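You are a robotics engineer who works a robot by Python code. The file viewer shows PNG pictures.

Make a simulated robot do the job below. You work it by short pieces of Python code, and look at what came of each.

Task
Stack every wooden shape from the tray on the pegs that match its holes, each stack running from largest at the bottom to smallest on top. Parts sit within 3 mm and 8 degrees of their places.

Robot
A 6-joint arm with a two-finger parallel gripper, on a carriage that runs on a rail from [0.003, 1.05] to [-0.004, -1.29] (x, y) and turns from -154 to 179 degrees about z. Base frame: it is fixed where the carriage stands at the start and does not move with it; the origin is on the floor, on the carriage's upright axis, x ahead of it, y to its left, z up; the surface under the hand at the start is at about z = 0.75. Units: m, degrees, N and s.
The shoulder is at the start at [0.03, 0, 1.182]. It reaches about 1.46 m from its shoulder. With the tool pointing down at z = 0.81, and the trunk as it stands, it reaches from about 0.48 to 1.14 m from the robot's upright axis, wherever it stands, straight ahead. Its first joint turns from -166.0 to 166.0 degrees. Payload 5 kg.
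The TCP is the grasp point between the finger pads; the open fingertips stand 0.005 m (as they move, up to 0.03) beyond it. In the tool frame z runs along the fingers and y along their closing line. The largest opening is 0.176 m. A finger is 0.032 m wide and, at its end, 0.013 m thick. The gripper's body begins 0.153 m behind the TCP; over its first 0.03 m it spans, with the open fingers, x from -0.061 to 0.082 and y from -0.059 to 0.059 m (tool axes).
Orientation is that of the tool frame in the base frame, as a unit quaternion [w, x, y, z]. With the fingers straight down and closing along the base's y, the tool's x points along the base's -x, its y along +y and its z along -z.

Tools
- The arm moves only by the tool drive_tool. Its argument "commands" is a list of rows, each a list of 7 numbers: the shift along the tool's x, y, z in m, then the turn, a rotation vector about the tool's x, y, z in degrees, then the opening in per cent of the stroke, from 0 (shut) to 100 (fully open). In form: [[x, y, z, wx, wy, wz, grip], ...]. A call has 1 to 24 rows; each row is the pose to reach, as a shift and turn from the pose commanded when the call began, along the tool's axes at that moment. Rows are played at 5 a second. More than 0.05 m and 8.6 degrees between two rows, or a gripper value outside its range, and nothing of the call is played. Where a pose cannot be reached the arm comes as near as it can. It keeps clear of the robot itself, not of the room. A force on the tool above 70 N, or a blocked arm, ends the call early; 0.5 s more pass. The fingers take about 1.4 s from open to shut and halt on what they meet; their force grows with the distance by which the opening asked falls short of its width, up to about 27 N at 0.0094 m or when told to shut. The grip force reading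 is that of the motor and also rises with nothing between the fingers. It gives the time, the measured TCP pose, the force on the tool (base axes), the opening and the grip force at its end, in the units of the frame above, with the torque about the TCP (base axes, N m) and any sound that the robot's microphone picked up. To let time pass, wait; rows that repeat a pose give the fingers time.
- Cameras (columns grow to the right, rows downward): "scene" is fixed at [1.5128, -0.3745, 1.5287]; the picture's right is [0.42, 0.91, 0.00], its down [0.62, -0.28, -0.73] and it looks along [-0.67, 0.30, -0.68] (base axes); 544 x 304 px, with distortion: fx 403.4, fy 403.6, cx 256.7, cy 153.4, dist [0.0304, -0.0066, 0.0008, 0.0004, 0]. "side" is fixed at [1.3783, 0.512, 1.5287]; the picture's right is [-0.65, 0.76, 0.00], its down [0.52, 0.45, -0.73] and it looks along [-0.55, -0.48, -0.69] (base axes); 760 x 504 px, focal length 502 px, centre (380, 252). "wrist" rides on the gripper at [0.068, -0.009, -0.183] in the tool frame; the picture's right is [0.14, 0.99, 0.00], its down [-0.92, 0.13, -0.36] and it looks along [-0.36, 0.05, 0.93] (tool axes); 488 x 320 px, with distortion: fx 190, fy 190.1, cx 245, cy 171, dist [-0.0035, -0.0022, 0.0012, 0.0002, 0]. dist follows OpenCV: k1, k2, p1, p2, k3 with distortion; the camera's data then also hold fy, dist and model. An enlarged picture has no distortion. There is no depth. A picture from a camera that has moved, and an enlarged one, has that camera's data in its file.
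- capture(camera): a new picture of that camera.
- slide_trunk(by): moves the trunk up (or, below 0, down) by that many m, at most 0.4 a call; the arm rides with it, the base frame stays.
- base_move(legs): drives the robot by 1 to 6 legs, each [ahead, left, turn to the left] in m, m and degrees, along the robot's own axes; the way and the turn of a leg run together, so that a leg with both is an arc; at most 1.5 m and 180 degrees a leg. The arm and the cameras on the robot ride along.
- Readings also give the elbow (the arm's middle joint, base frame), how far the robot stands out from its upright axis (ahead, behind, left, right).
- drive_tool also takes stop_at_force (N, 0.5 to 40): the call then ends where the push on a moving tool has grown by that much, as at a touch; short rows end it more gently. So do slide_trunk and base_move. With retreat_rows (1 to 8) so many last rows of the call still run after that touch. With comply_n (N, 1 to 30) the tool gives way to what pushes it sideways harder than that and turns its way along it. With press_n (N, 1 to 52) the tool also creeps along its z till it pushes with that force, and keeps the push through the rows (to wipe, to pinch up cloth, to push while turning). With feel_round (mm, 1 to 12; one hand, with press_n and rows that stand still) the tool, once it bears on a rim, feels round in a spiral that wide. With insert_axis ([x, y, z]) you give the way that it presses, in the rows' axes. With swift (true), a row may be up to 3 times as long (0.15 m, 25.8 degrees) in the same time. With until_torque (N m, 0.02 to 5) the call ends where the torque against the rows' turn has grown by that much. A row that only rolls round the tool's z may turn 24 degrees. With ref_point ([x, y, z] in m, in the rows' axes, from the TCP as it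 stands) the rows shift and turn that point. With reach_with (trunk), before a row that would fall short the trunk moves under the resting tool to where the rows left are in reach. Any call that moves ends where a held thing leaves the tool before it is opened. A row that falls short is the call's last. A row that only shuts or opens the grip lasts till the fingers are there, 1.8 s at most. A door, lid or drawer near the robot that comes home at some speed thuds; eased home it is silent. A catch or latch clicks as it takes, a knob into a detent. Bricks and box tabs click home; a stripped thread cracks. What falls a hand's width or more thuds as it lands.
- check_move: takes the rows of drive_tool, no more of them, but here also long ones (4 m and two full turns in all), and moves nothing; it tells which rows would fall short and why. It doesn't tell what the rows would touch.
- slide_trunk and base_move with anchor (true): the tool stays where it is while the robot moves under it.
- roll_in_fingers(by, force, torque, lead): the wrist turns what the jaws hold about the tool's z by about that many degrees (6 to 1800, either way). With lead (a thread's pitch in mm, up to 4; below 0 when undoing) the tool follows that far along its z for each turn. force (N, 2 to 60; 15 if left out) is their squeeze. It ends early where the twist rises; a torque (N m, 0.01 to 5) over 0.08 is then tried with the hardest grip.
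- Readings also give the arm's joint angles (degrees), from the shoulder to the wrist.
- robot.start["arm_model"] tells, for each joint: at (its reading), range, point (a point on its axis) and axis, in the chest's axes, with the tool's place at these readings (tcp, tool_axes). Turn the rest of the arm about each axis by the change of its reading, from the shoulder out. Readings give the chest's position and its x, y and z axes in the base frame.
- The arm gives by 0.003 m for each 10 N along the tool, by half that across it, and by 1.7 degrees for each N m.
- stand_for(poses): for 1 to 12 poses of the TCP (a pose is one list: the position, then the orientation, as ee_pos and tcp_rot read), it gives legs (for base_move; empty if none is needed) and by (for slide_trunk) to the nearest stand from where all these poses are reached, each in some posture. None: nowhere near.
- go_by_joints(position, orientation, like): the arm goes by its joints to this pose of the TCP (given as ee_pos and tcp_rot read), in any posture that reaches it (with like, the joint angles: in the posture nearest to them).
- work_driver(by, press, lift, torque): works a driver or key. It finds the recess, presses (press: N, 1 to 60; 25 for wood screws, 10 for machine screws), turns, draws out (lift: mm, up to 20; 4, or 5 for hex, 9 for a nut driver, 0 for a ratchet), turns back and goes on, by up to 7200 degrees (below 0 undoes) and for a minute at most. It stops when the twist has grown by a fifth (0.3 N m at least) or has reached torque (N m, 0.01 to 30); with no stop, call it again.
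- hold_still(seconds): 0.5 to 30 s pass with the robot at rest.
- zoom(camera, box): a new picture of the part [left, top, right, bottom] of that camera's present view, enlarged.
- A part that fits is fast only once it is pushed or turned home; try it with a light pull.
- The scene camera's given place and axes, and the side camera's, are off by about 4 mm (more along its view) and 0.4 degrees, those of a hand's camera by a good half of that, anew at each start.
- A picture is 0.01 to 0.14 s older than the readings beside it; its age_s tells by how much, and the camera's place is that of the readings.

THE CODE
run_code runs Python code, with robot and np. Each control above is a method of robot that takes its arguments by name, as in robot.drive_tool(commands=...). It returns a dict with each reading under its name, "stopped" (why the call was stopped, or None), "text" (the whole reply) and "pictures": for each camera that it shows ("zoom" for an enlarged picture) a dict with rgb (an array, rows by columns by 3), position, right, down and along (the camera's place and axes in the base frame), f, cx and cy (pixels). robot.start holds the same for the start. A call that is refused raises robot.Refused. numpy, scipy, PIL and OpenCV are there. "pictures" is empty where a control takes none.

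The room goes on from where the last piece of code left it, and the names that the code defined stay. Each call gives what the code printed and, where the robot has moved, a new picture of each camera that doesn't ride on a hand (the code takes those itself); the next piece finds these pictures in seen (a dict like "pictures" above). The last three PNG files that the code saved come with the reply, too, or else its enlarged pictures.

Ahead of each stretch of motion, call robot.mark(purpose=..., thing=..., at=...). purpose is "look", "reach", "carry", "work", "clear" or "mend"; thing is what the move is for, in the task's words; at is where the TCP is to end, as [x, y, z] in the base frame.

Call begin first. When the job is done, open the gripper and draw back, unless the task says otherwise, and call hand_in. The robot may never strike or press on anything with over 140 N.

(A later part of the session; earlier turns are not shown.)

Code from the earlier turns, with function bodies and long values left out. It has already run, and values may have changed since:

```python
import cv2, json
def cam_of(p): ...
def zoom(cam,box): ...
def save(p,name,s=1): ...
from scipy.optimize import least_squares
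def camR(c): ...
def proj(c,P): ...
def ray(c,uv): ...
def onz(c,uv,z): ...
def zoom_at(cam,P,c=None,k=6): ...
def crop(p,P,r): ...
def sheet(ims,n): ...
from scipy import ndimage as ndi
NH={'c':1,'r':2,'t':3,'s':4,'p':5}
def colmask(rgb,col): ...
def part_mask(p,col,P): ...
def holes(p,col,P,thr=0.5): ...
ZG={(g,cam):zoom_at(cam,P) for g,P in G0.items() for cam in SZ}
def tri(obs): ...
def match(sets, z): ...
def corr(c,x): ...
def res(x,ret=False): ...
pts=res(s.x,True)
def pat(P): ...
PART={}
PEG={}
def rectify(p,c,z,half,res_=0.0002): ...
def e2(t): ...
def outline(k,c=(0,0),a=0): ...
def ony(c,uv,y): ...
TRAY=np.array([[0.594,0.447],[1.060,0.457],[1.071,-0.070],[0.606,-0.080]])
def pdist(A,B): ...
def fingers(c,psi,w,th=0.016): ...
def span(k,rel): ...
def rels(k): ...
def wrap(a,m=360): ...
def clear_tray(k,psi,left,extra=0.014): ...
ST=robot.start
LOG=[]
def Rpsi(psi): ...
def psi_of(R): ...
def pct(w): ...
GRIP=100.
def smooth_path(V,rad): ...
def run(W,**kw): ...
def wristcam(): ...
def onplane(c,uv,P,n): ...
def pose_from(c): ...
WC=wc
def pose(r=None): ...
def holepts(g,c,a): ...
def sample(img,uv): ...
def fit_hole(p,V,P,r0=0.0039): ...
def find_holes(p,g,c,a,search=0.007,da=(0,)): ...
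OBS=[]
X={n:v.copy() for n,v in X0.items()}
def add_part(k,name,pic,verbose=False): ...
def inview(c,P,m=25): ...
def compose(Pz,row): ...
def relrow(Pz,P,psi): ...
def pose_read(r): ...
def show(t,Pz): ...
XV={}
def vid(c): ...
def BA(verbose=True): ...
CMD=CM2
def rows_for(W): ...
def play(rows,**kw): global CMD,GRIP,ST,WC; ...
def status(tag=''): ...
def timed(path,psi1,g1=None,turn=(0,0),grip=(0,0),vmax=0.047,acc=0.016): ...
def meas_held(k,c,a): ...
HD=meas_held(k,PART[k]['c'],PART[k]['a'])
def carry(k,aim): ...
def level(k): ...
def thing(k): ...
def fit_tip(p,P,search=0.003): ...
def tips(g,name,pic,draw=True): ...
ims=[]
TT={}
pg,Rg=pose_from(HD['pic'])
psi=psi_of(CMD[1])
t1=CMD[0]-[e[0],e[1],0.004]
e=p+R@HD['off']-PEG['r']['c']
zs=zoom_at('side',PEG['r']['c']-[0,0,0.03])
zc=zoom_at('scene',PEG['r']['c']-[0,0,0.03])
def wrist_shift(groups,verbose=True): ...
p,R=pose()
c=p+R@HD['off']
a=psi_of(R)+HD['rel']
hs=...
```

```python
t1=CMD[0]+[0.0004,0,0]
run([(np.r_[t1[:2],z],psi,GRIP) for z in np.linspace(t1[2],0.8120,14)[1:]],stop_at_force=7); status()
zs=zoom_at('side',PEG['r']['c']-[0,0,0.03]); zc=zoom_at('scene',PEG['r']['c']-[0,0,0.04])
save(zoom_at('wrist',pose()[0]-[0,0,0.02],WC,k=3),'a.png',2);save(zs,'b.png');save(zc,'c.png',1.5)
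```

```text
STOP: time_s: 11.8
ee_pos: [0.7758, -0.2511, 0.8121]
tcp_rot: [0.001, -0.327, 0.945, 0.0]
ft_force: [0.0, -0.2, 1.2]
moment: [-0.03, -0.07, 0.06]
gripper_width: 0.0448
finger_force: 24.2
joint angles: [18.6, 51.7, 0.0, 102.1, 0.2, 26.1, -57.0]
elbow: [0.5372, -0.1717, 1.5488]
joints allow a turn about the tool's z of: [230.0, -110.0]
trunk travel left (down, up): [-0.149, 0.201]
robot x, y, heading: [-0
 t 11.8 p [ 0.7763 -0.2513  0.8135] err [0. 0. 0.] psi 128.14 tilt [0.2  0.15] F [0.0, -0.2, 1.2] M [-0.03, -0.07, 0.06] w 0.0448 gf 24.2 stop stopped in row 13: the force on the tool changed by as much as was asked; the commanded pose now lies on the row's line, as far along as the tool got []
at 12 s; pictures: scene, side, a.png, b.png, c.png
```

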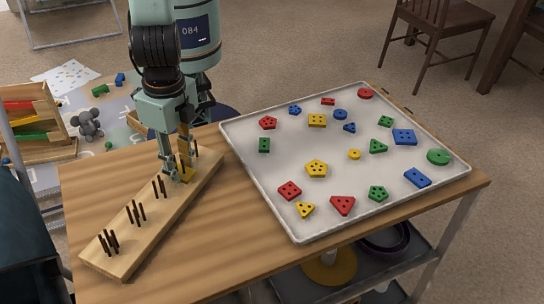

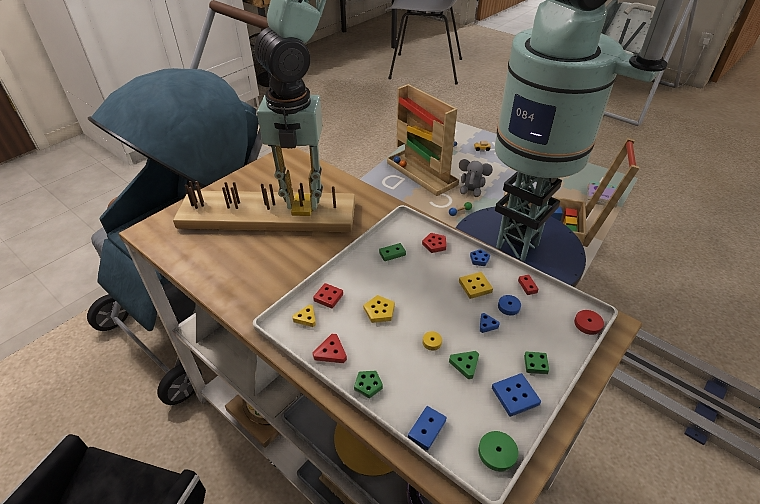

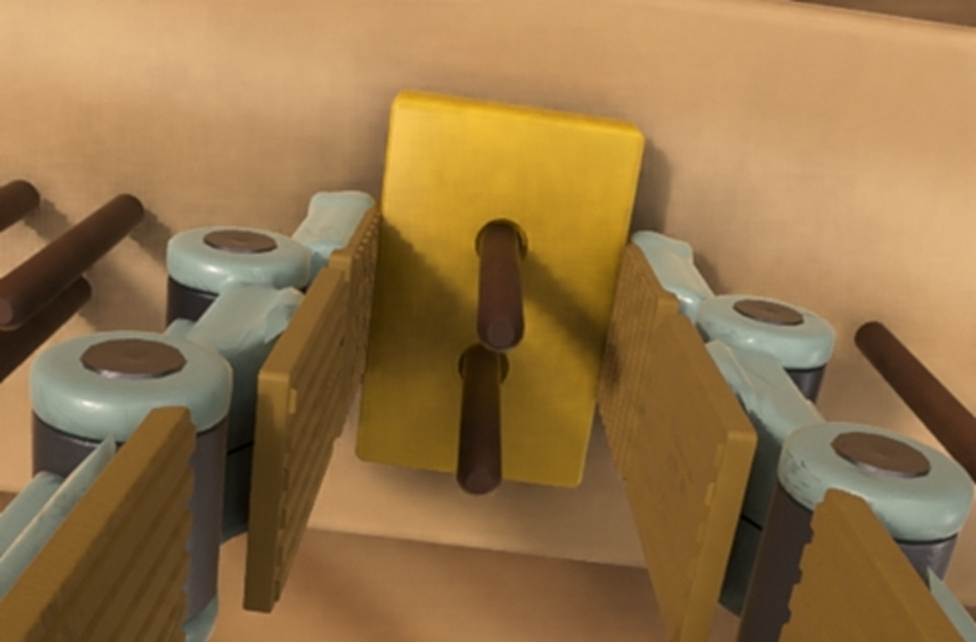

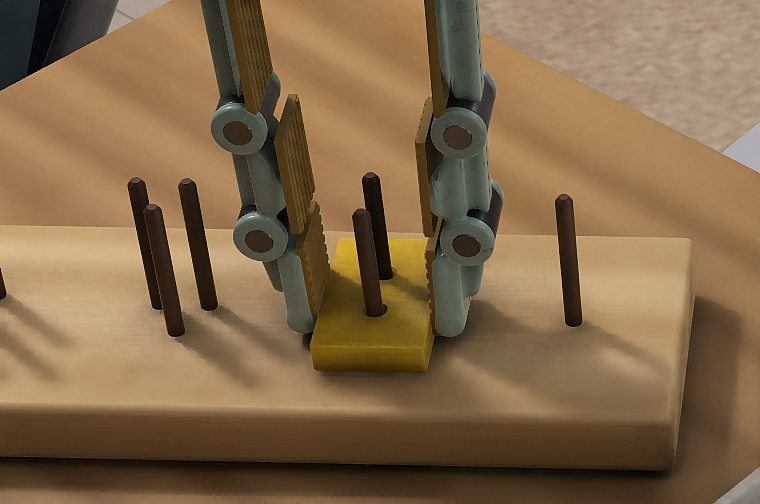

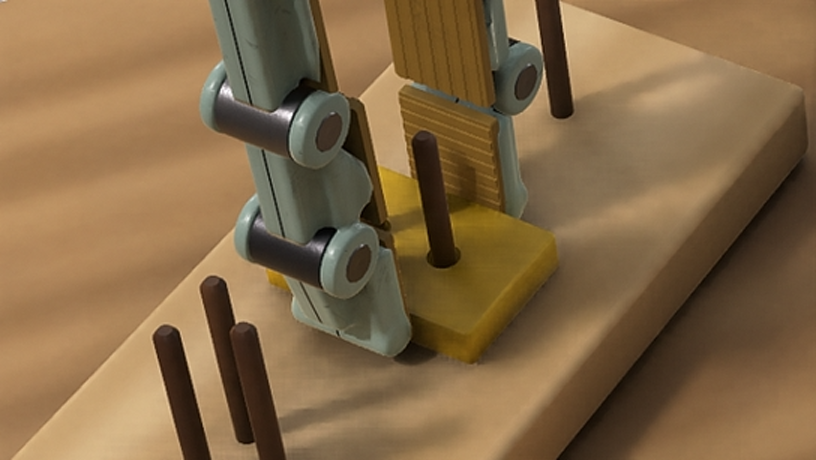

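```python
CMD=(np.r_[t1[:2],0.8133],Rpsi(psi))
import re
def play(rows,**kw):
    global ST,GRIP,WC,CMD
    ST=robot.drive_tool(commands=rows,**kw); WC=wristcam()
    if ST['stopped']:
        m=re.search(r'row (\d+)',ST['stopped'])
        if m and "row's line" in ST['stopped']:
            i=int(m.group(1))-1; L=[CMD]+[compose(CMD,r) for r in rows[:i+1]]; p=pose()[0]; best=None
            for A,B in zip(L[:-1],L[1:]):
                d=B[0]-A[0]; t=np.clip((p-A[0])@d/max(d@d,1e-12),0,1); q=A[0]+t*d; e=np.linalg.norm(q-p)
                if best is None or e<best[0]: best=(e,q,B[1])
            CMD=best[1:]
        else: CMD=pose(); print('STOP:',ST['text'])
    else: CMD=compose(CMD,rows[-1]); GRIP=rows[-1][6]
    extra={k:v for k,v in ST.items() if k not in robot.start and not k.startswith('joints allow')}
    if extra: print('  extra',extra)
    LOG.append({**{k:v for k,v in ST.items() if k!='pictures'},'cmd':CMD,'act':pose()}); return ST
DONE=[]; SEAT={}
def release(k,z=0.89):
    p=CMD[0]; psi=psi_of(CMD[1]); g=pct(ST['gripper_width']+0.012); top=np.r_[p[:2],z]; SEAT[k]=(pose()[0]+pose()[1]@HD['off'])[2]
    robot.mark(purpose='clear',thing=thing(k),at=top.tolist())
    run([(p,psi,g)]+[(P,ps,g) for P,ps,_ in timed(np.array([p,top]),psi)]); status('clear'); DONE.append(k)
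    assert not ST['stopped']
def check_part(k):
    for cam in ('side','scene'):
        sc,hs=find_holes(corr(zoom_at(cam,PART[k]['c']),X[cam]),k[0],PART[k]['c'],PART[k]['a'])
        d=np.mean([h[0] for h in hs],0)-PART[k]['c']
        if sc>0.35 and np.linalg.norm(d)<0.001: return True
        print('  part',k,cam,round(sc,2),(d*1e3).round(1))
    return False
def pick(k,near,extra=0.014):
    global HD
    assert check_part(k)
    a=PART[k]['a']; opts=np.array([near+wrap(a+r-near) for r in rels(k)]); psi=near if k[0]=='c' else opts[np.abs(opts-near).argmin()]
    w,off=span(k,psi-a); left=[j for j in PART if j not in DONE]; print('pick',k,'psi',round(psi,1),'w',round(w,4),'clear',round(clear_tray(k,psi,left,extra),1))
    tgt=np.r_[PART[k]['c'][:2]+(off-0.0005)*e2(psi),0.7893]; p=CMD[0]
    m=p+(tgt-p)*0.3; m[2]=0.915
    W=timed(smooth_path([p,m,[*tgt[:2],0.895],tgt],[(0.06,0.04),(0.11,0.075)]),psi,pct(w+extra),turn=(0.01,0.05),grip=(0.03,0.12))
    robot.mark(purpose='reach',thing=thing(k),at=tgt.tolist())
    run(W); status('down'); assert not ST['stopped'] and np.linalg.norm(ST['ft_force'])<6
    run([(tgt,psi,pct(w-0.009))]); status('grip'); assert abs(ST['gripper_width']-w)<0.004 and ST['finger_force']>12
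    HD=meas_held(k,PART[k]['c'],a)
def board_check():
    out=[]
    for cam in ('side','scene'):
        for g in 'cp':
            o,_=tips(g,cam,zoom_at(cam,PEG[g]['c'])); out.append(np.median([t[3][:2] for t in o],0))
    print('  board',(np.array(out)*1e3).round(1).tolist()); return np.abs(out).max()
def views(g,dz=0.02):
    zs=zoom_at('side',PEG[g]['c']-[0,0,dz]); zc=zoom_at('scene',PEG[g]['c']-[0,0,dz],k=5); zw=zoom_at('wrist',pose()[0]-[0,0,0.02],WC,k=3)
    f=lambda p:cv2.resize(p['rgb'],(int(p['rgb'].shape[1]*400/p['rgb'].shape[0]),400))
    a=f(zs)[:,70:-70];b=f(zc)[:,130:-130]
    return np.hstack([f(zw),a,b])
def offset(k,groups):
    sh=wrist_shift(groups,False); p,R=pose(); e0=p+R@HD['off']-PEG[k[0]]['c']; e=e0-(0 if sh is None else sh)
    ec=CMD[0]+CMD[1]@HD['off']-PEG[k[0]]['c']
    print('  offset mm: cmd',(ec*1e3).round(1),'read',(e0*1e3).round(1),'seen',None if sh is None else (e*1e3).round(1)); return e
release('r_yellow'); k='r_blue'; pick(k,97); board_check(); assert HD['ok']
carry(k,PEG['r']['a']); e=offset(k,'cts')
save(HD['pic'],'a.png'); save(views('r'),'b.png')
```

```text
clear t 13.9 p [ 0.7751 -0.2488  0.8913] err [-0.7  1.3  1.3] psi 128.22 tilt [0.1  0.06] F [-1.2, -0.2, -0.5] M [-0.01, -0.02, -0.01] w 0.0574 gf 0.0 stop None []
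pick r_blue psi 97.0 w 0.0378 clear 14.4
down t 18.0 p [1.0277 0.3088 0.792 ] err [-0.9 -1.1  2.7] psi 97.07 tilt [ 0.08 -0.18] F [0.5, 0.3, 0.8] M [0.01, -0.08, -0.01] w 0.0511 gf 0.1 stop None []
  extra {'mean force': [-0.01, -0.05, -0.05]}
grip t 18.7 p [1.0282 0.3092 0.7892] err [-0.4 -0.7 -0.1] psi 97.19 tilt [ 0.18 -0.11] F [0.4, 0.3, 0.5] M [0.0, 0.0, 0.0] w 0.038 gf 21.7 stop None []
  held True 0.57 off [ 0.82  0.35 20.26] rel -88.81 pattern r 12.15 hole r 3.89
  board [[-0.2, 0.0], [0.0, 0.0], [-0.2, -0.1], [0.0, 0.0]]
hover t 22.9 p [ 0.7761 -0.2531  0.8814] err [ 0.3 -2.5  1.1] psi 127.06 tilt [ 0.01 -0.08] F [0.6, 0.5, -2.0] M [-0.03, -0.02, -0.04] w 0.038 gf 21.3 stop None []
  offset mm: cmd [ 0.  -0.  18.5] read [ 0.3 -2.5 19.6] seen [-0.8 -0.4 19.6]
at 23 s; pictures: scene, side, a.png, b.png
```

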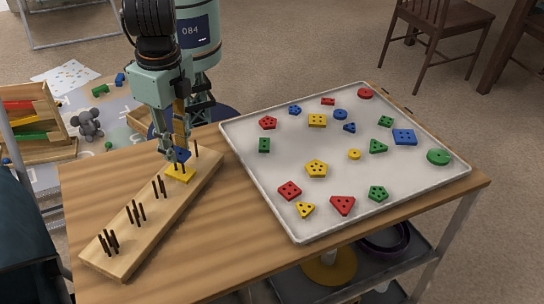

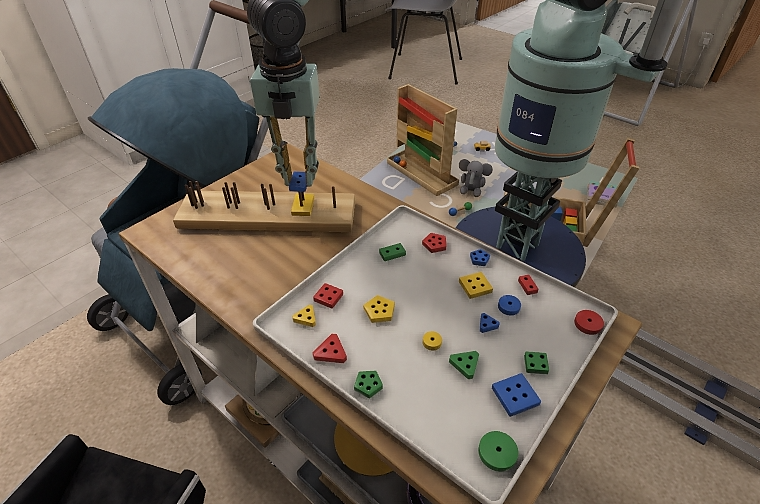

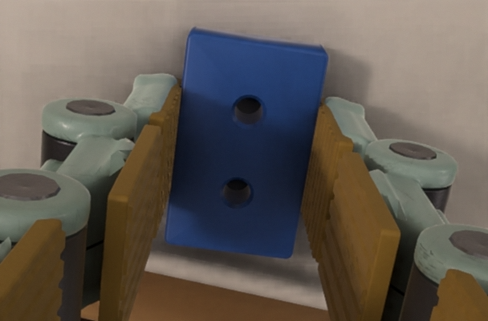

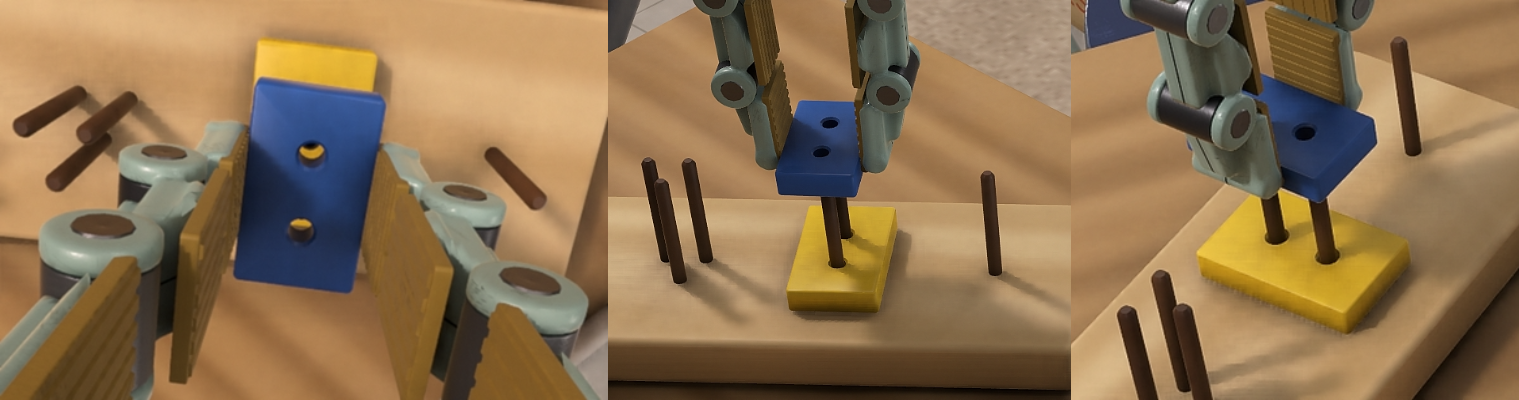

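```python
TH=0.012; Z0=0.7927
def insert(k,e,psi=None,gain=0.5,F=7):
    psi=psi_of(CMD[1]) if psi is None else psi
    t1=CMD[0]-[gain*e[0],gain*e[1],0]; zs=Z0+level(k)*TH+HD['off'][2]; n=int(np.ceil((t1[2]-zs+0.0012)/0.005))
    run([(np.r_[t1[:2],z],psi,GRIP) for z in np.linspace(t1[2],zs-0.0012,n+1)[1:]],stop_at_force=F); status('seat')
    d=(pose()[0][2]+CMD[0][2])/2-zs; print('  above seat mm',round(d*1e3,1)); return d<0.002
HD['rel']=-90
ok=insert(k,e,PEG['r']['a']+90); save(views('r',0.035),'a.png')
```

```text
extra {'stopped in row 12': "the force on the tool changed by as much as was asked; the commanded pose now lies on the row's line, as far along as the tool got"}
seat t 26.1 p [ 0.7775 -0.2506  0.827 ] err [ 1.2 -0.2  0. ] psi 128.0 tilt [-0.04 -0.11] F [0.1, 0.1, 0.5] M [0.01, -0.01, 0.0] w 0.038 gf 21.1 stop stopped in row 12: the force on the tool changed by as much as was asked; the commanded pose now lies on the row's line, as far along as the tool got []
  above seat mm 2.0
at 26 s; pictures: scene, side, a.png
```

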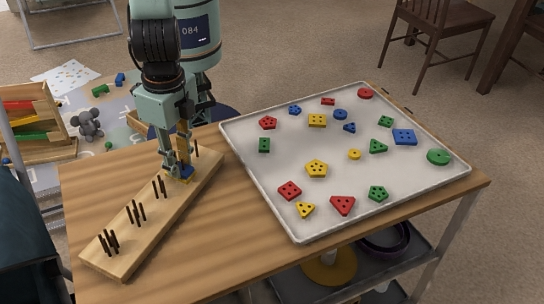

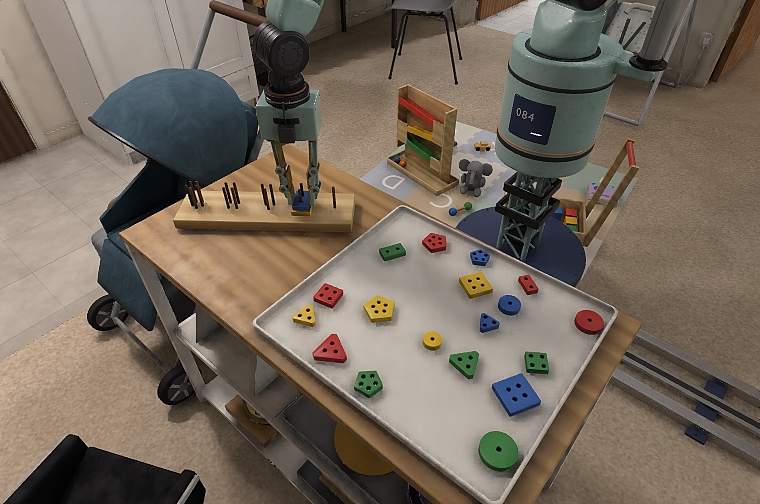

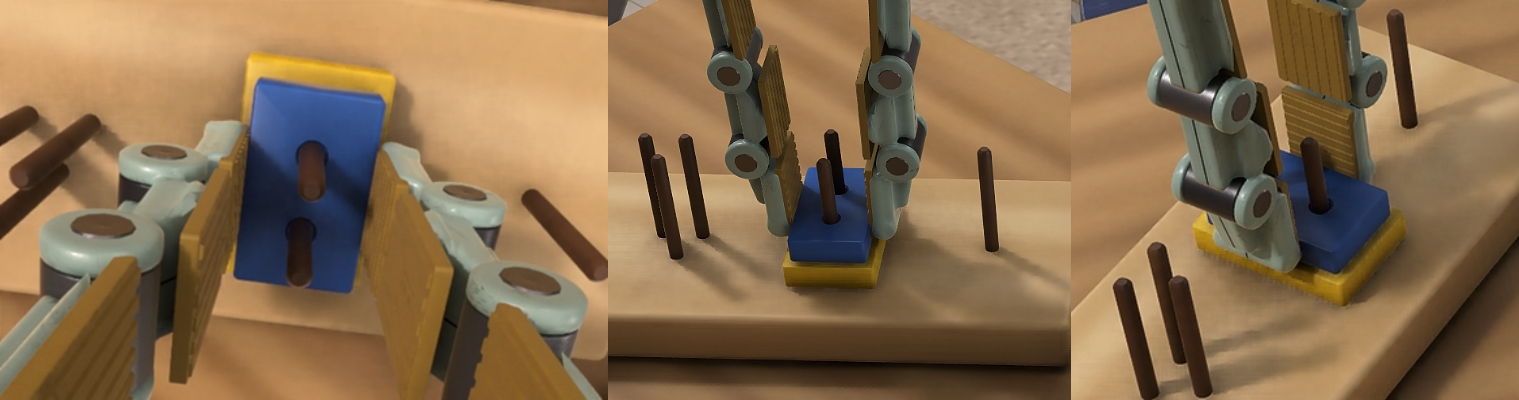

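```python
TH=0.013; Z0=0.7930
_play=play
def status(tag=''):
    p,R=pose(); print(' ',tag,'t',ST['time_s'],'p',p.round(4),'err',((p-CMD[0])*1e3).round(1),'psi',round(psi_of(R),1),'F',ST['ft_force'],'w',ST['gripper_width'],'gf',ST['finger_force'],(ST['stopped'] or '')[:50])
def snap(k):
    if k[0]=='c': return
    d=wrap(-rels(k)-HD['rel']); d=d[np.abs(d).argmin()]
    if abs(d)<2: HD['rel']+=d*(1 if k[0] in 'rs' else 0.5)
def aim_for(k,near):
    if k[0]=='c': return near+HD['rel']
    a=near+HD['rel']; return a+wrap(PEG[k[0]]['a']-a,360/NH[k[0]])
def cycle(prev,k,near,place,extra=0.014,groups=None):
    global e
    if prev: release(prev)
    pick(k,near,extra); b=board_check(); save(HD['pic'],'a.png'); assert HD['ok'] and b<0.0008
    snap(k); carry(k,aim_for(k,place)); assert not ST['stopped']
    e=offset(k,groups or [g for g in PEG if g!=k[0] and np.linalg.norm(PEG[g]['c']-PEG[k[0]]['c'])<0.18]); v1=views(k[0]); save(v1,'b.png')
    assert np.linalg.norm(e[:2])<0.0028
    ok=insert(k,e); save(np.vstack([v1,views(k[0],0.03)]),'b.png'); return ok
print(cycle('r_blue','r_green',63,128))
```

```text
clear t 27.7 p [ 0.7754 -0.2482  0.8897] err [-0.9  2.3 -0.3] psi 127.9 F [-0.1, 0.4, 0.4] w 0.0508 gf 0.0 
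pick r_green psi 62.4 w 0.031 clear 38.6
  down t 30.7 p [0.7416 0.0013 0.7887] err [-2.2 -1.3 -0.6] psi 62.5 F [-0.1, -0.6, -0.6] w 0.0442 gf 0.2 
  extra {'mean force': [0.0, -0.08, 0.13]}
  grip t 31.4 p [0.7415 0.0013 0.7888] err [-2.3 -1.3 -0.5] psi 62.5 F [0.5, -0.6, 0.0] w 0.0311 gf 21.2 
  held True 0.64 off [-1.04  0.63 19.89] rel -90.33 pattern r 12.08 hole r 3.76
  board [[0.3, 0.4], [0.1, 0.0], [0.4, 0.6], [0.0, 0.1]]
  hover t 34.5 p [ 0.7743 -0.2532  0.88  ] err [-0.2 -1.2 -0. ] psi 127.8 F [0.5, -0.4, 1.3] w 0.0311 gf 21.1 
  offset mm: cmd [ 0.   0.  18.5] read [-0.2 -1.2 18.5] seen [-0.  -0.6 18.5]
  extra {'stopped in row 9': "the force on the tool changed by as much as was asked; the commanded pose now lies on the row's line, as far along as the tool got"}
  seat t 37.2 p [ 0.7752 -0.2518  0.8387] err [ 0.6 -0.1  0. ] psi 128.4 F [-0.6, -0.6, 0.7] w 0.0311 gf 21.1 stopped in row 9: the force on the tool changed by
  above seat mm -0.2
True
at 37 s; pictures: scene, side, a.png, b.png
```

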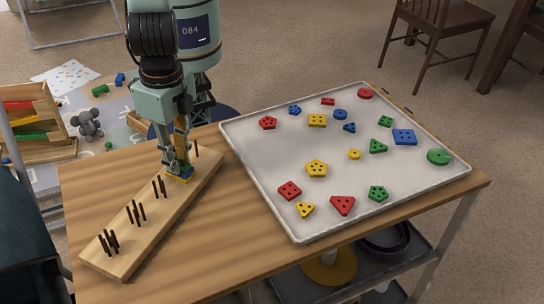

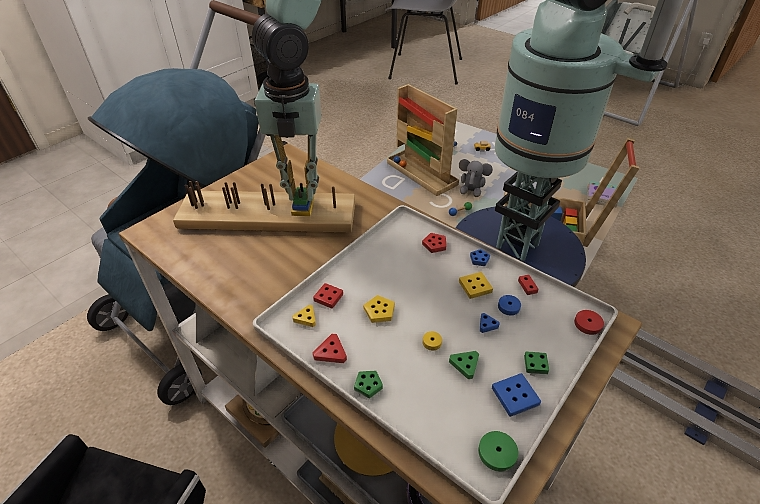

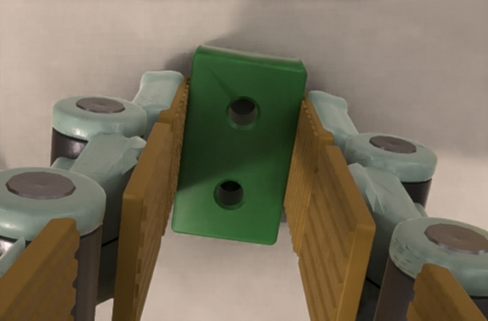

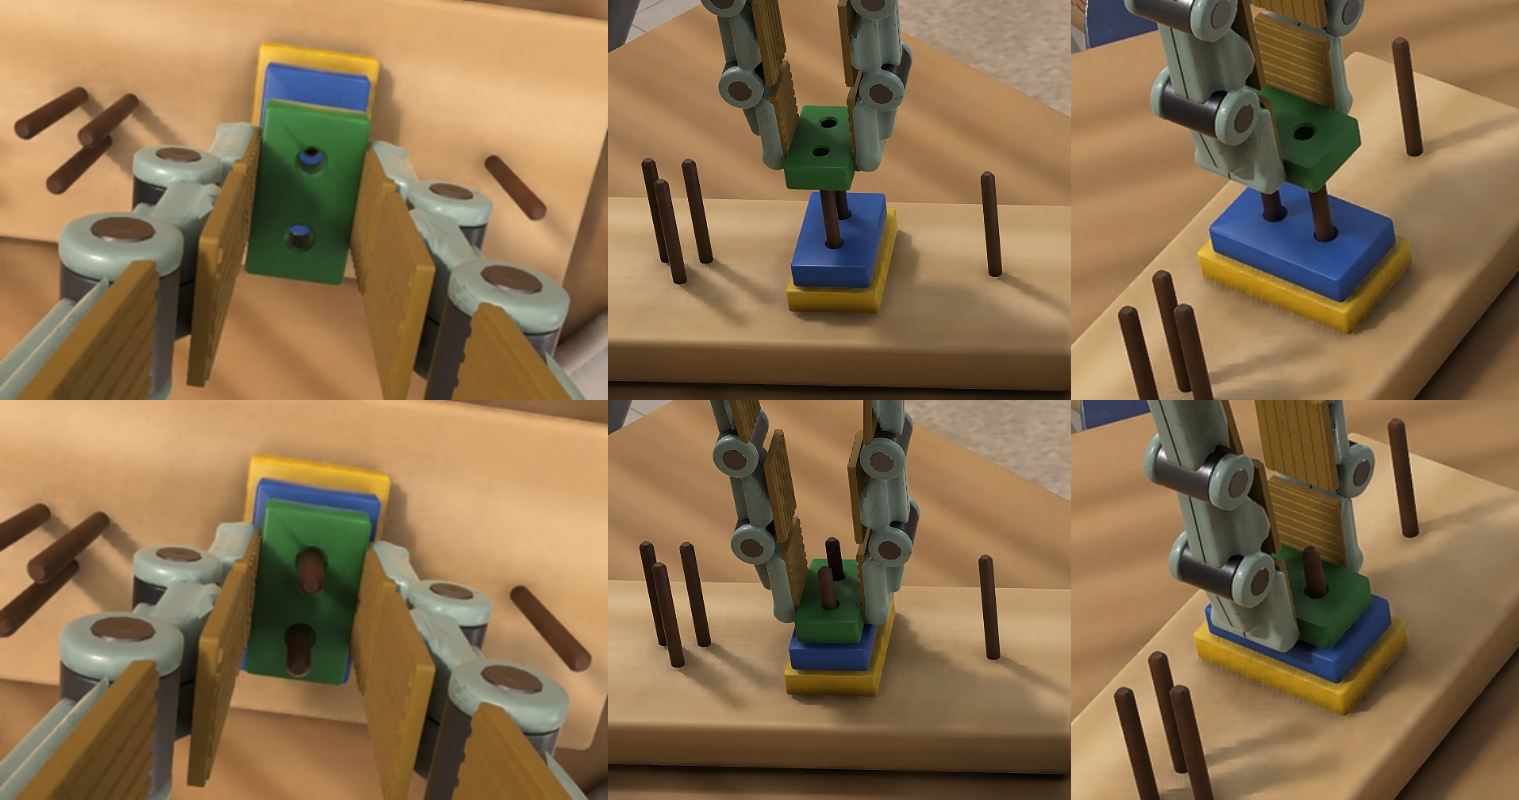

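```python
sh=np.mean([PART[k]['c']-pat([pts[k,i] for i in range(NH[k[0]])])[0] for k in PART],0); print(sh); TRAY=TRAY+sh[:2]
def fit_tip(p,P,search=0.003):
    B=p['rgb'].astype(float); Bl=np.log(B[...,2]+10)
    r,g,b=B[...,0]+5,B[...,1]+5,B[...,2]+5
    bad=(~((r>g*1.02)&(r<g*2.0)&(r>b*1.02)&(g<b*1.65)&(r<165))).astype(float)
    gs=np.arange(-search,search+1e-9,0.0001); S=np.array(np.meshgrid(gs,gs)).reshape(2,-1).T
    def val(o,dz=0,I=Bl):
        Q=(P[:2]+S[:,None]+o[None]).reshape(-1,2); return sample(I,proj(p,np.c_[Q,np.full(len(Q),P[2]+dz)])).reshape(len(S),-1)
    inn=np.vstack([[0,0],0.0012*e2(np.arange(0,360,30.))]); vi=val(inn)
    az=np.degrees(np.arctan2(*(p['position']-P)[1::-1]))
    vo=val(0.0022*e2(az+np.arange(-105,106,15.)),-0.0008)
    sc=vi.mean(1)-vo.mean(1)-1.5*vi.std(1)-0.5*vo.std(1)-2*val(inn,0,bad).mean(1)
    i=sc.argmax(); return P+np.r_[S[i],0],sc[i]
def board_check():
    A=[];D=[]
    for cam in ('side','scene'):
        for g in PEG:
            for t in tips(g,cam,zoom_at(cam,PEG[g]['c']))[0]:
                if t[2]>0.15: A.append((t[1]-t[3])[:2]); D.append(t[3][:2])
    A=np.array(A);D=np.array(D); c=PEG['t']['c'][:2].copy(); J=lambda q:np.stack([-(q-c)[...,1],(q-c)[...,0]],-1)
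    s=least_squares(lambda x:((x[:2]+x[2]*J(A)-D)*1e3).ravel(),np.r_[np.median(D,0),0],loss='cauchy',f_scale=0.25,x_scale=0.001); x=s.x
    print('  board n',len(A),'shift',(x[:2]*1e3).round(2),'turn',np.degrees(x[2]).round(2),'mad',np.median(np.abs(s.fun)).round(2))
    for g in PEG:
        PEG[g]['c']=PEG[g]['c']+np.r_[x[:2]+x[2]*J(PEG[g]['c'][:2]),0]; PEG[g]['a']+=np.degrees(x[2])
    return np.median(np.abs(s.fun))*3e-3 if len(A)>=10 else 1
def pick(k,near,extra=0.014):
    global HD
    assert check_part(k)
    a=PART[k]['a']; opts=np.array([near+wrap(a+r-near) for r in rels(k)]); psi=near if k[0]=='c' else opts[np.abs(opts-near).argmin()]
    w,off=span(k,psi-a); left=[j for j in PART if j not in DONE]; print('pick',k,'psi',round(psi,1),'w',round(w,4),'clear',round(clear_tray(k,psi,left,extra),1))
    tgt=np.r_[PART[k]['c'][:2]+(off-0.0005)*e2(psi)+SHIFT.get(k,0),0.7893]; p=CMD[0]
    m=p+(tgt-p)*0.3; m[2]=0.915
    W=timed(smooth_path([p,m,[*tgt[:2],0.895],tgt],[(0.06,0.04),(0.11,0.075)]),psi,pct(w+extra),turn=(0.01,0.05),grip=(0.03,0.12))
    robot.mark(purpose='reach',thing=thing(k),at=tgt.tolist())
    run(W); status('down'); assert not ST['stopped'] and np.linalg.norm(ST['ft_force'])<6
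    run([(tgt,psi,pct(w-0.009))]); status('grip'); assert abs(ST['gripper_width']-w)<0.004 and ST['finger_force']>12
    HD=meas_held(k,PART[k]['c'],a)
SHIFT={'r_red':np.array([0.002,0.001])}
print(cycle('r_green','r_red',145,128,extra=0.012))
```

```text
[ 0.00193105  0.00032556 -0.00048986]
  clear t 38.7 p [ 0.7748 -0.2505  0.8886] err [ 0.3  1.2 -1.4] psi 128.4 F [0.1, 0.3, 0.4] w 0.0431 gf 0.2 
pick r_red psi 145.1 w 0.024 clear 2.4
  down t 42.6 p [0.6421 0.2822 0.7894] err [0.7 0.6 0.1] psi 145.0 F [-0.2, -0.4, 0.8] w 0.0372 gf 0.2 
  extra {'mean force': [0.33, -0.45, 0.64]}
  grip t 43.1 p [0.6421 0.2824 0.7895] err [0.7 0.7 0.2] psi 145.0 F [0.8, 0.4, 0.5] w 0.0239 gf 21.2 
  held True 0.59 off [ 3.3   0.89 20.57] rel -88.94 pattern r 12.67 hole r 4.13
  board n 30 shift [0.11 0.25] turn -0.05 mad 0.09
  hover t 47.0 p [ 0.776  -0.2474  0.8794] err [-2.3  1.8 -1.2] psi 128.0 F [-0.1, 0.9, 0.6] w 0.0239 gf 21.3 
  offset mm: cmd [-0.   0.  18.5] read [-2.3  1.7 17.3] seen [-2.3  0.5 17.3]
  extra {'stopped in row 4': "the force on the tool changed by as much as was asked; the commanded pose now lies on the row's line, as far along as the tool got"}
  seat t 48.2 p [ 0.7788 -0.2488  0.8715] err [-0.7  0.7  0. ] psi 128.0 F [-1.3, 0.2, 1.1] w 0.0239 gf 21.9 stopped in row 4: the force on the tool changed by
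  above seat mm 18.9
False
at 48 s; pictures: scene, side, a.png, b.png
```

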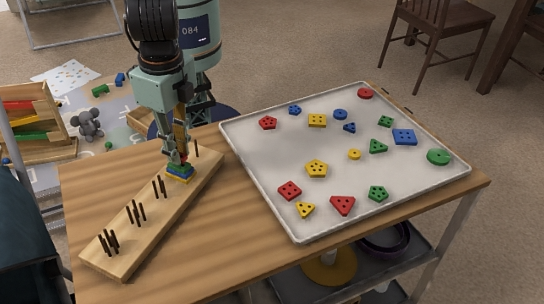

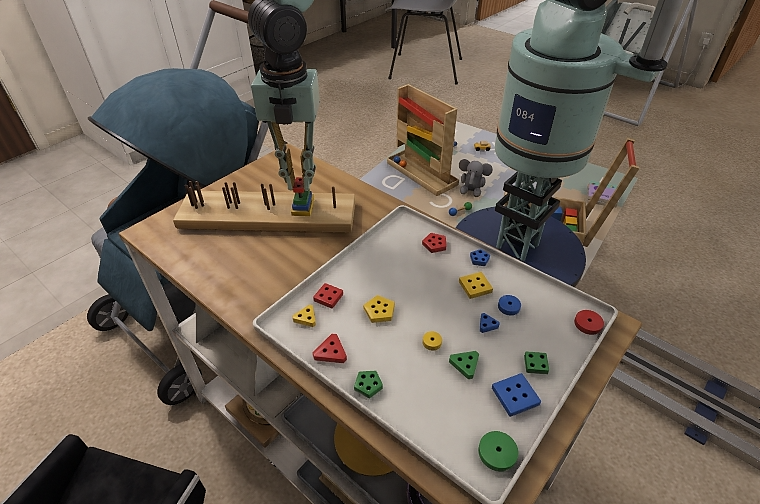

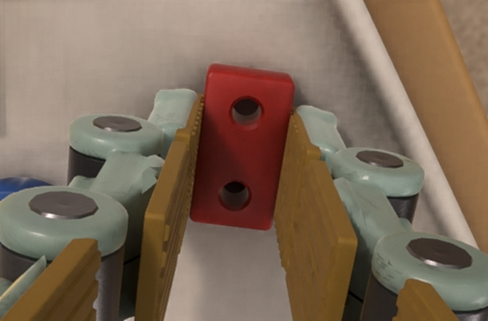

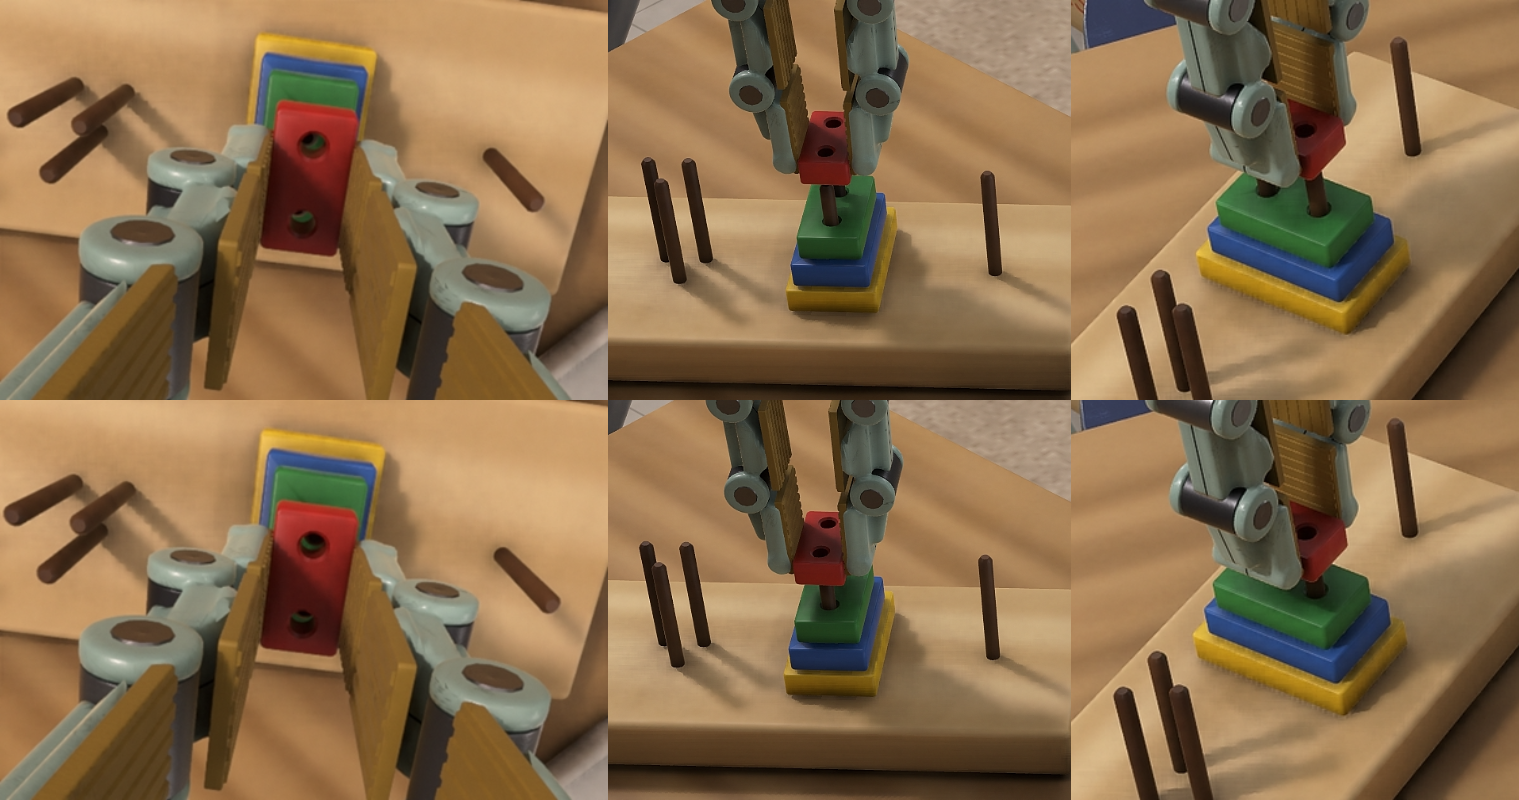

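```python
def grad_fields(p,c,z,half=0.028,res_=0.0001):
    im=np.log(rectify(p,c,z,half,res_).astype(float)+12)
    gx=ndi.gaussian_filter(im,(1.6,1.6,0),order=(0,1,0)); gy=-ndi.gaussian_filter(im,(1.6,1.6,0),order=(1,0,0))
    return [(gx*gx).sum(2),(gx*gy).sum(2),(gy*gy).sum(2)]
def fit_pattern(p,g,c,a,search=0.004,dam=3,R2=0.0050,dz2=0.0012):
    half=0.028; res_=0.0001; n=int(2*half/res_); F=[grad_fields(p,c,c[2]),grad_fields(p,c,c[2]+dz2)]
    D=e2(np.arange(0,360,10.)); S=np.zeros((n,n))
    for Ff,r,wt in zip(F,(0.0038,R2),(1,0.7)):
        for d in D:
            gn=np.sqrt(np.maximum(Ff[0]*d[0]**2+2*Ff[1]*d[0]*d[1]+Ff[2]*d[1]**2,0)); tot=np.sqrt(Ff[0]+Ff[2])
            v=((gn/(tot+1e-6))**4*gn/(gn+0.03)).astype(np.float32)
            S+=wt*cv2.warpAffine(v,np.float32([[1,0,-d[0]*r/res_],[0,1,d[1]*r/res_]]),(n,n))/len(D)
    gs=np.arange(-search,search+1e-9,0.00005); Q=np.array(np.meshgrid(gs,gs)).reshape(2,-1).T; best=None
    for da in ((0,) if g=='c' else np.arange(-dam,dam+.01,0.25)):
        Hh=holepts(g,np.zeros(3),a+da)[:,:2]
        sc=np.array([sample(S,np.c_[(Q[:,0]+h[0])/res_+n/2-.5,n/2-.5-(Q[:,1]+h[1])/res_]) for h in Hh]); m=sc.mean(0); i=m.argmax()
        if best is None or m[i]>best[0]: best=(m[i],c+np.r_[Q[i],0],a+da,sc[:,i])
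    return best
def draw_pat(p,g,c,a,s=2):
    im=cv2.resize(p['rgb'],None,fx=s,fy=s,interpolation=cv2.INTER_CUBIC)
    for Q in holepts(g,c,a):
        for u in proj(p,np.c_[Q[:2]+0.0038*e2(np.arange(0,360,20.)),np.full(18,Q[2])]): cv2.circle(im,tuple(((u*s+(s-1)/2)*16).astype(int).tolist()),14,(255,255,255),-1,cv2.LINE_AA,4)
    return im
k='r_red'; pg,Rg=pose_from(HD['pic']); pic=corr(HD['pic'],X['wrist'])
for R2 in (0.0048,0.005,0.0052,0.0054):
    b=fit_pattern(pic,'r',HD['c'],psi_of(Rg)-90,R2=R2); print(R2,b[0].round(3),(Rg.T@(b[1]-pg)*1e3).round(2),b[2]-psi_of(Rg),b[3])
im1=draw_pat(pic,'r',b[1],b[2])
p,R=pose(); c=p+R@HD['off']; pic=corr(zoom_at('wrist',c,WC),X['wrist']); b=fit_pattern(pic,'r',c,psi_of(R)-90); print('now',b[0].round(3),(R.T@(b[1]-p)*1e3).round(2),b[2]-psi_of(R),b[3])
im2=draw_pat(pic,'r',b[1],b[2]); shw=wrist_shift('cts'); print((b[1]-PEG['r']['c']-shw)*1e3)
for n in ('side','scene'):
    bb=fit_pattern(corr(zoom_at(n,c),X[n]),'r',c,psi_of(R)-90); print(n,bb[0],(bb[1]-PEG['r']['c'])*1e3,bb[2],bb[3])
print('cmd',(CMD[0]+CMD[1]@R.T@(b[1]-p)-PEG['r']['c'])*1e3)
board_check()
save(im1,'a.png');save(im2,'b.png')
```

```text
0.0048 1.111 [ 3.4   0.69 20.57] -89.75 [1.10172041 1.11959328]
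0.005 1.086 [ 3.37  0.65 20.57] -90.0 [1.07670757 1.09536944]
0.0052 0.936 [ 3.37  0.65 20.57] -90.0 [0.92178103 0.94945326]
0.0054 0.796 [ 3.12  0.64 20.57] -89.75 [0.78483129 0.80669991]
now 1.165 [ 3.45  0.69 20.57] -90.0 [1.08089984 1.24926828]
    c [(0.32, [-0.4, 0.1])]
    t [(0.25, [-0.6, -0.2]), (0.35, [-0.5, -0.1]), (0.33, [-0.6, -0.2])]
    s [(0.16, [-0.4, -0.6]), (0.13, [-0.4, -0.3]), (0.28, [-0.6, -0.4]), (0.27, [-0.3, -0.3])]
[0.98706168 0.33454397 9.34296858]
side 1.1884616557480074 [ 0.43706168 -0.21545603  9.34296858] 38.255440448679536 [1.11663951 1.2602838 ]
scene 0.6852183722302823 [-0.11293832  0.53454397  9.34296858] 35.755440448679536 [1.14858682 0.22184993]
cmd [ 1.1581614  -0.51691823  9.33982514]
  board n 26 shift [0.05 0.04] turn -0.03 mad 0.09
at 48 s; pictures: a.png, b.png
```

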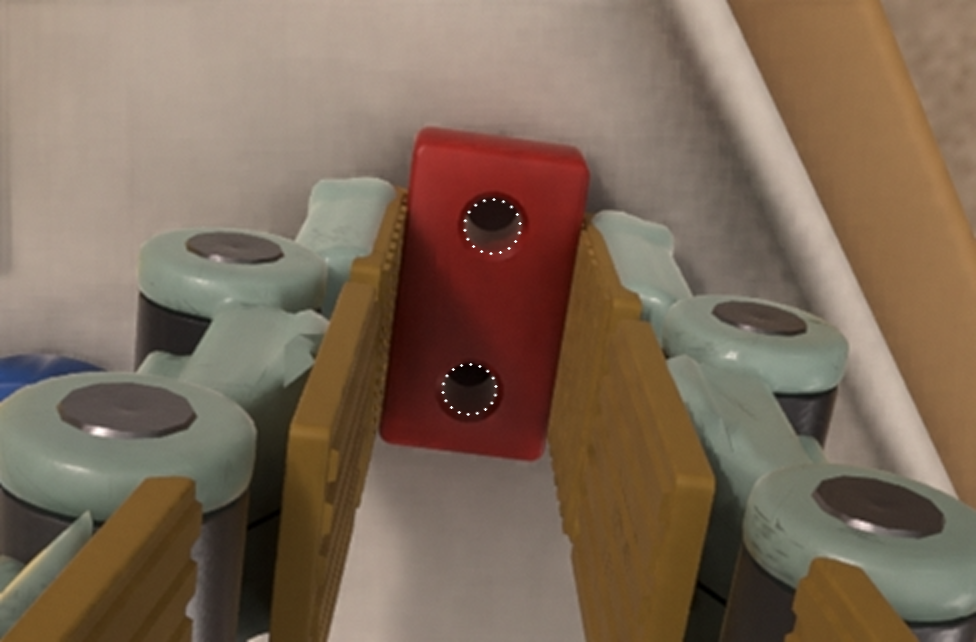

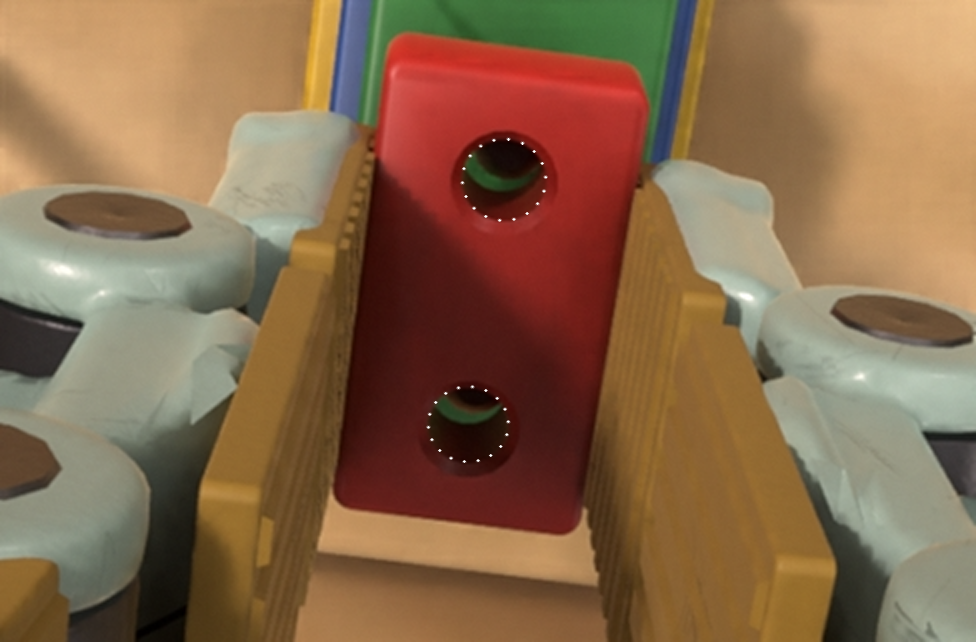

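```python
HD['off']=np.array([0.00342,0.00068,0.02057])
ok=insert('r_red',np.array([0.0009,-0.0002,0]),gain=1,F=9); save(views('r',0.03),'a.png'); print(ok)
```

```text
seat t 49.6 p [ 0.7777 -0.2486  0.8522] err [-0.8  0.8  0.8] psi 128.1 F [-0.6, -0.1, 1.5] w 0.0239 gf 20.9 
  above seat mm -0.8
True
at 50 s; pictures: scene, side, a.png
```

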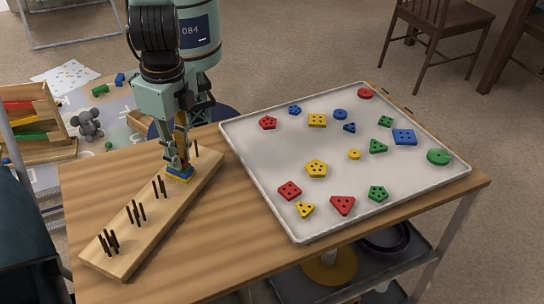

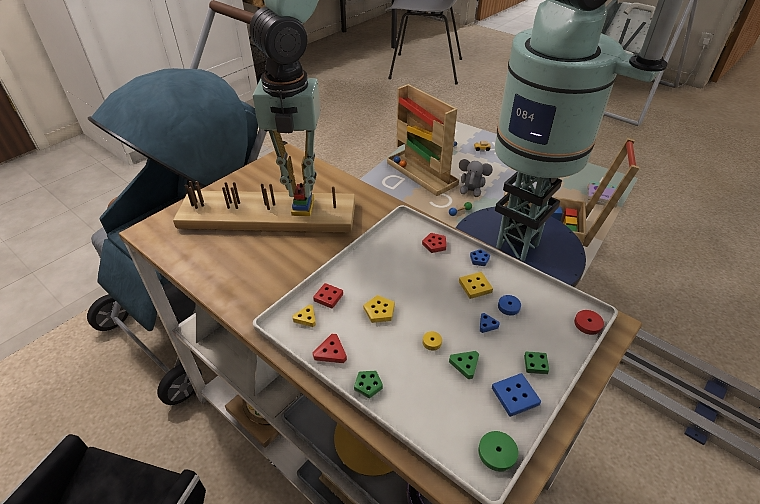

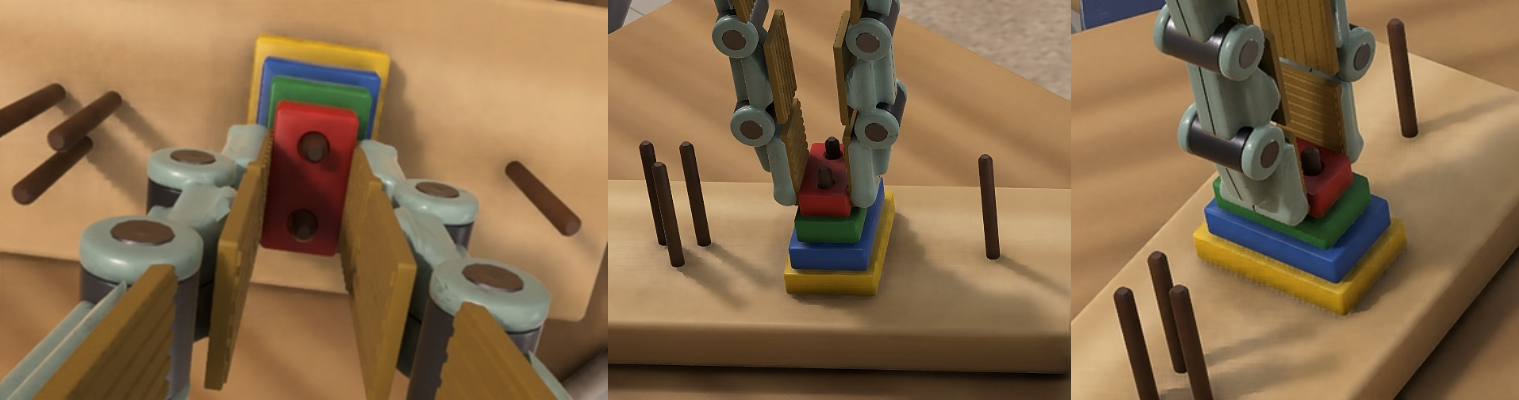

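```python
def meas_held(k,c,a):
    p,R=pose(); z=zoom_at('wrist',c,WC,k=5); pic=corr(z,X['wrist'])
    c=np.r_[c[:2]+0.5*(p-CMD[0])[:2],c[2]+0.5*(p-CMD[0])[2]]
    sc,c2,a2,each=fit_pattern(pic,k[0],c,a,search=0.005,dam=5,R2=0.0049)
    off=R.T@(c2-p); rel=a2-psi_of(R); ok=sc>0.75
    print('  held',ok,round(sc,2),each.round(2),'off',(off*1e3).round(2),'rel',round(rel,2))
    return dict(ok=ok,c=c2,a=a2,off=off,rel=rel,pic=draw_pat(pic,k[0],c2,a2,1))
def offset(k,groups):
    sh=wrist_shift(groups,False); p,R=pose(); c=p+R@HD['off']; e0=c-PEG[k[0]]['c']; e=e0-(0 if sh is None else sh)
    b=fit_pattern(corr(zoom_at('wrist',c,WC,k=5),X['wrist']),k[0],c,psi_of(R)+HD['rel'],search=0.002,R2=0.0049)
    print('  offset mm: read',(e0*1e3).round(1),'seen',None if sh is None else (e*1e3).round(1),'slip',((b[1]-c)[:2]*1e3).round(1),'yaw err',round(wrap(b[2]-PEG[k[0]]['a'],360/NH[k[0]]),1),'score',round(b[0],2))
    assert np.linalg.norm(b[1]-c)<0.0007
    return e
def cycle(prev,k,near,place,extra=0.014,groups=None):
    global e
    if prev: release(prev)
    pick(k,near,extra); b=board_check(); save(HD['pic'],'a.png'); assert HD['ok'] and b<0.0008
    snap(k); carry(k,aim_for(k,place)); assert not ST['stopped']
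    v1=views(k[0]); save(v1,'b.png')
    e=offset(k,groups or [g for g in PEG if g!=k[0] and np.linalg.norm(PEG[g]['c']-PEG[k[0]]['c'])<0.18])
    assert np.linalg.norm(e[:2])<0.003
    ok=insert(k,e,gain=0.25,F=10); save(np.vstack([v1,views(k[0],0.03)]),'b.png'); return ok
print(cycle('r_red','c_green',8,35))
```

```text
clear t 51.4 p [ 0.7784 -0.2483  0.8893] err [-0.2  1.  -0.7] psi 128.0 F [0.4, -0.8, 0.4] w 0.0352 gf 0.1 
pick c_green psi 8 w 0.059 clear 14.8
  down t 55.9 p [0.9848 0.4204 0.7884] err [-2.8  2.8 -0.9] psi 7.9 F [0.3, 0.1, 0.4] w 0.0715 gf 0.1 
  extra {'mean force': [0.08, 0.27, 0.22]}
  grip t 56.7 p [0.9847 0.4205 0.7882] err [-2.9  2.9 -1.1] psi 7.9 F [0.2, 0.6, 0.2] w 0.0594 gf 24.8 
  held True 1.26 [1.26] off [-1.43  0.54 19.86] rel -7.88
  board n 30 shift [-0.08  0.  ] turn 0.02 mad 0.08
  hover t 61.2 p [ 0.7242 -0.1904  0.8802] err [-1.9 -1.2  0.3] psi 35.1 F [-0.5, 1.0, 0.6] w 0.0594 gf 25.9 
  offset mm: read [-1.8 -1.3 18.8] seen [-0.6 -0.9 18.8] slip [0. 0.] yaw err 27.3 score 1.25
  extra {'stopped in row 14': "the force on the tool changed by as much as was asked; the commanded pose now lies on the row's line, as far along as the tool got"}
  seat t 64.8 p [ 0.725  -0.189   0.8124] err [-1.2  0.   0. ] psi 35.2 F [-0.7, 0.7, 0.4] w 0.0594 gf 24.3 stopped in row 14: the force on the tool changed b
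  above seat mm -0.4
True
at 65 s; pictures: scene, side, a.png, b.png
```

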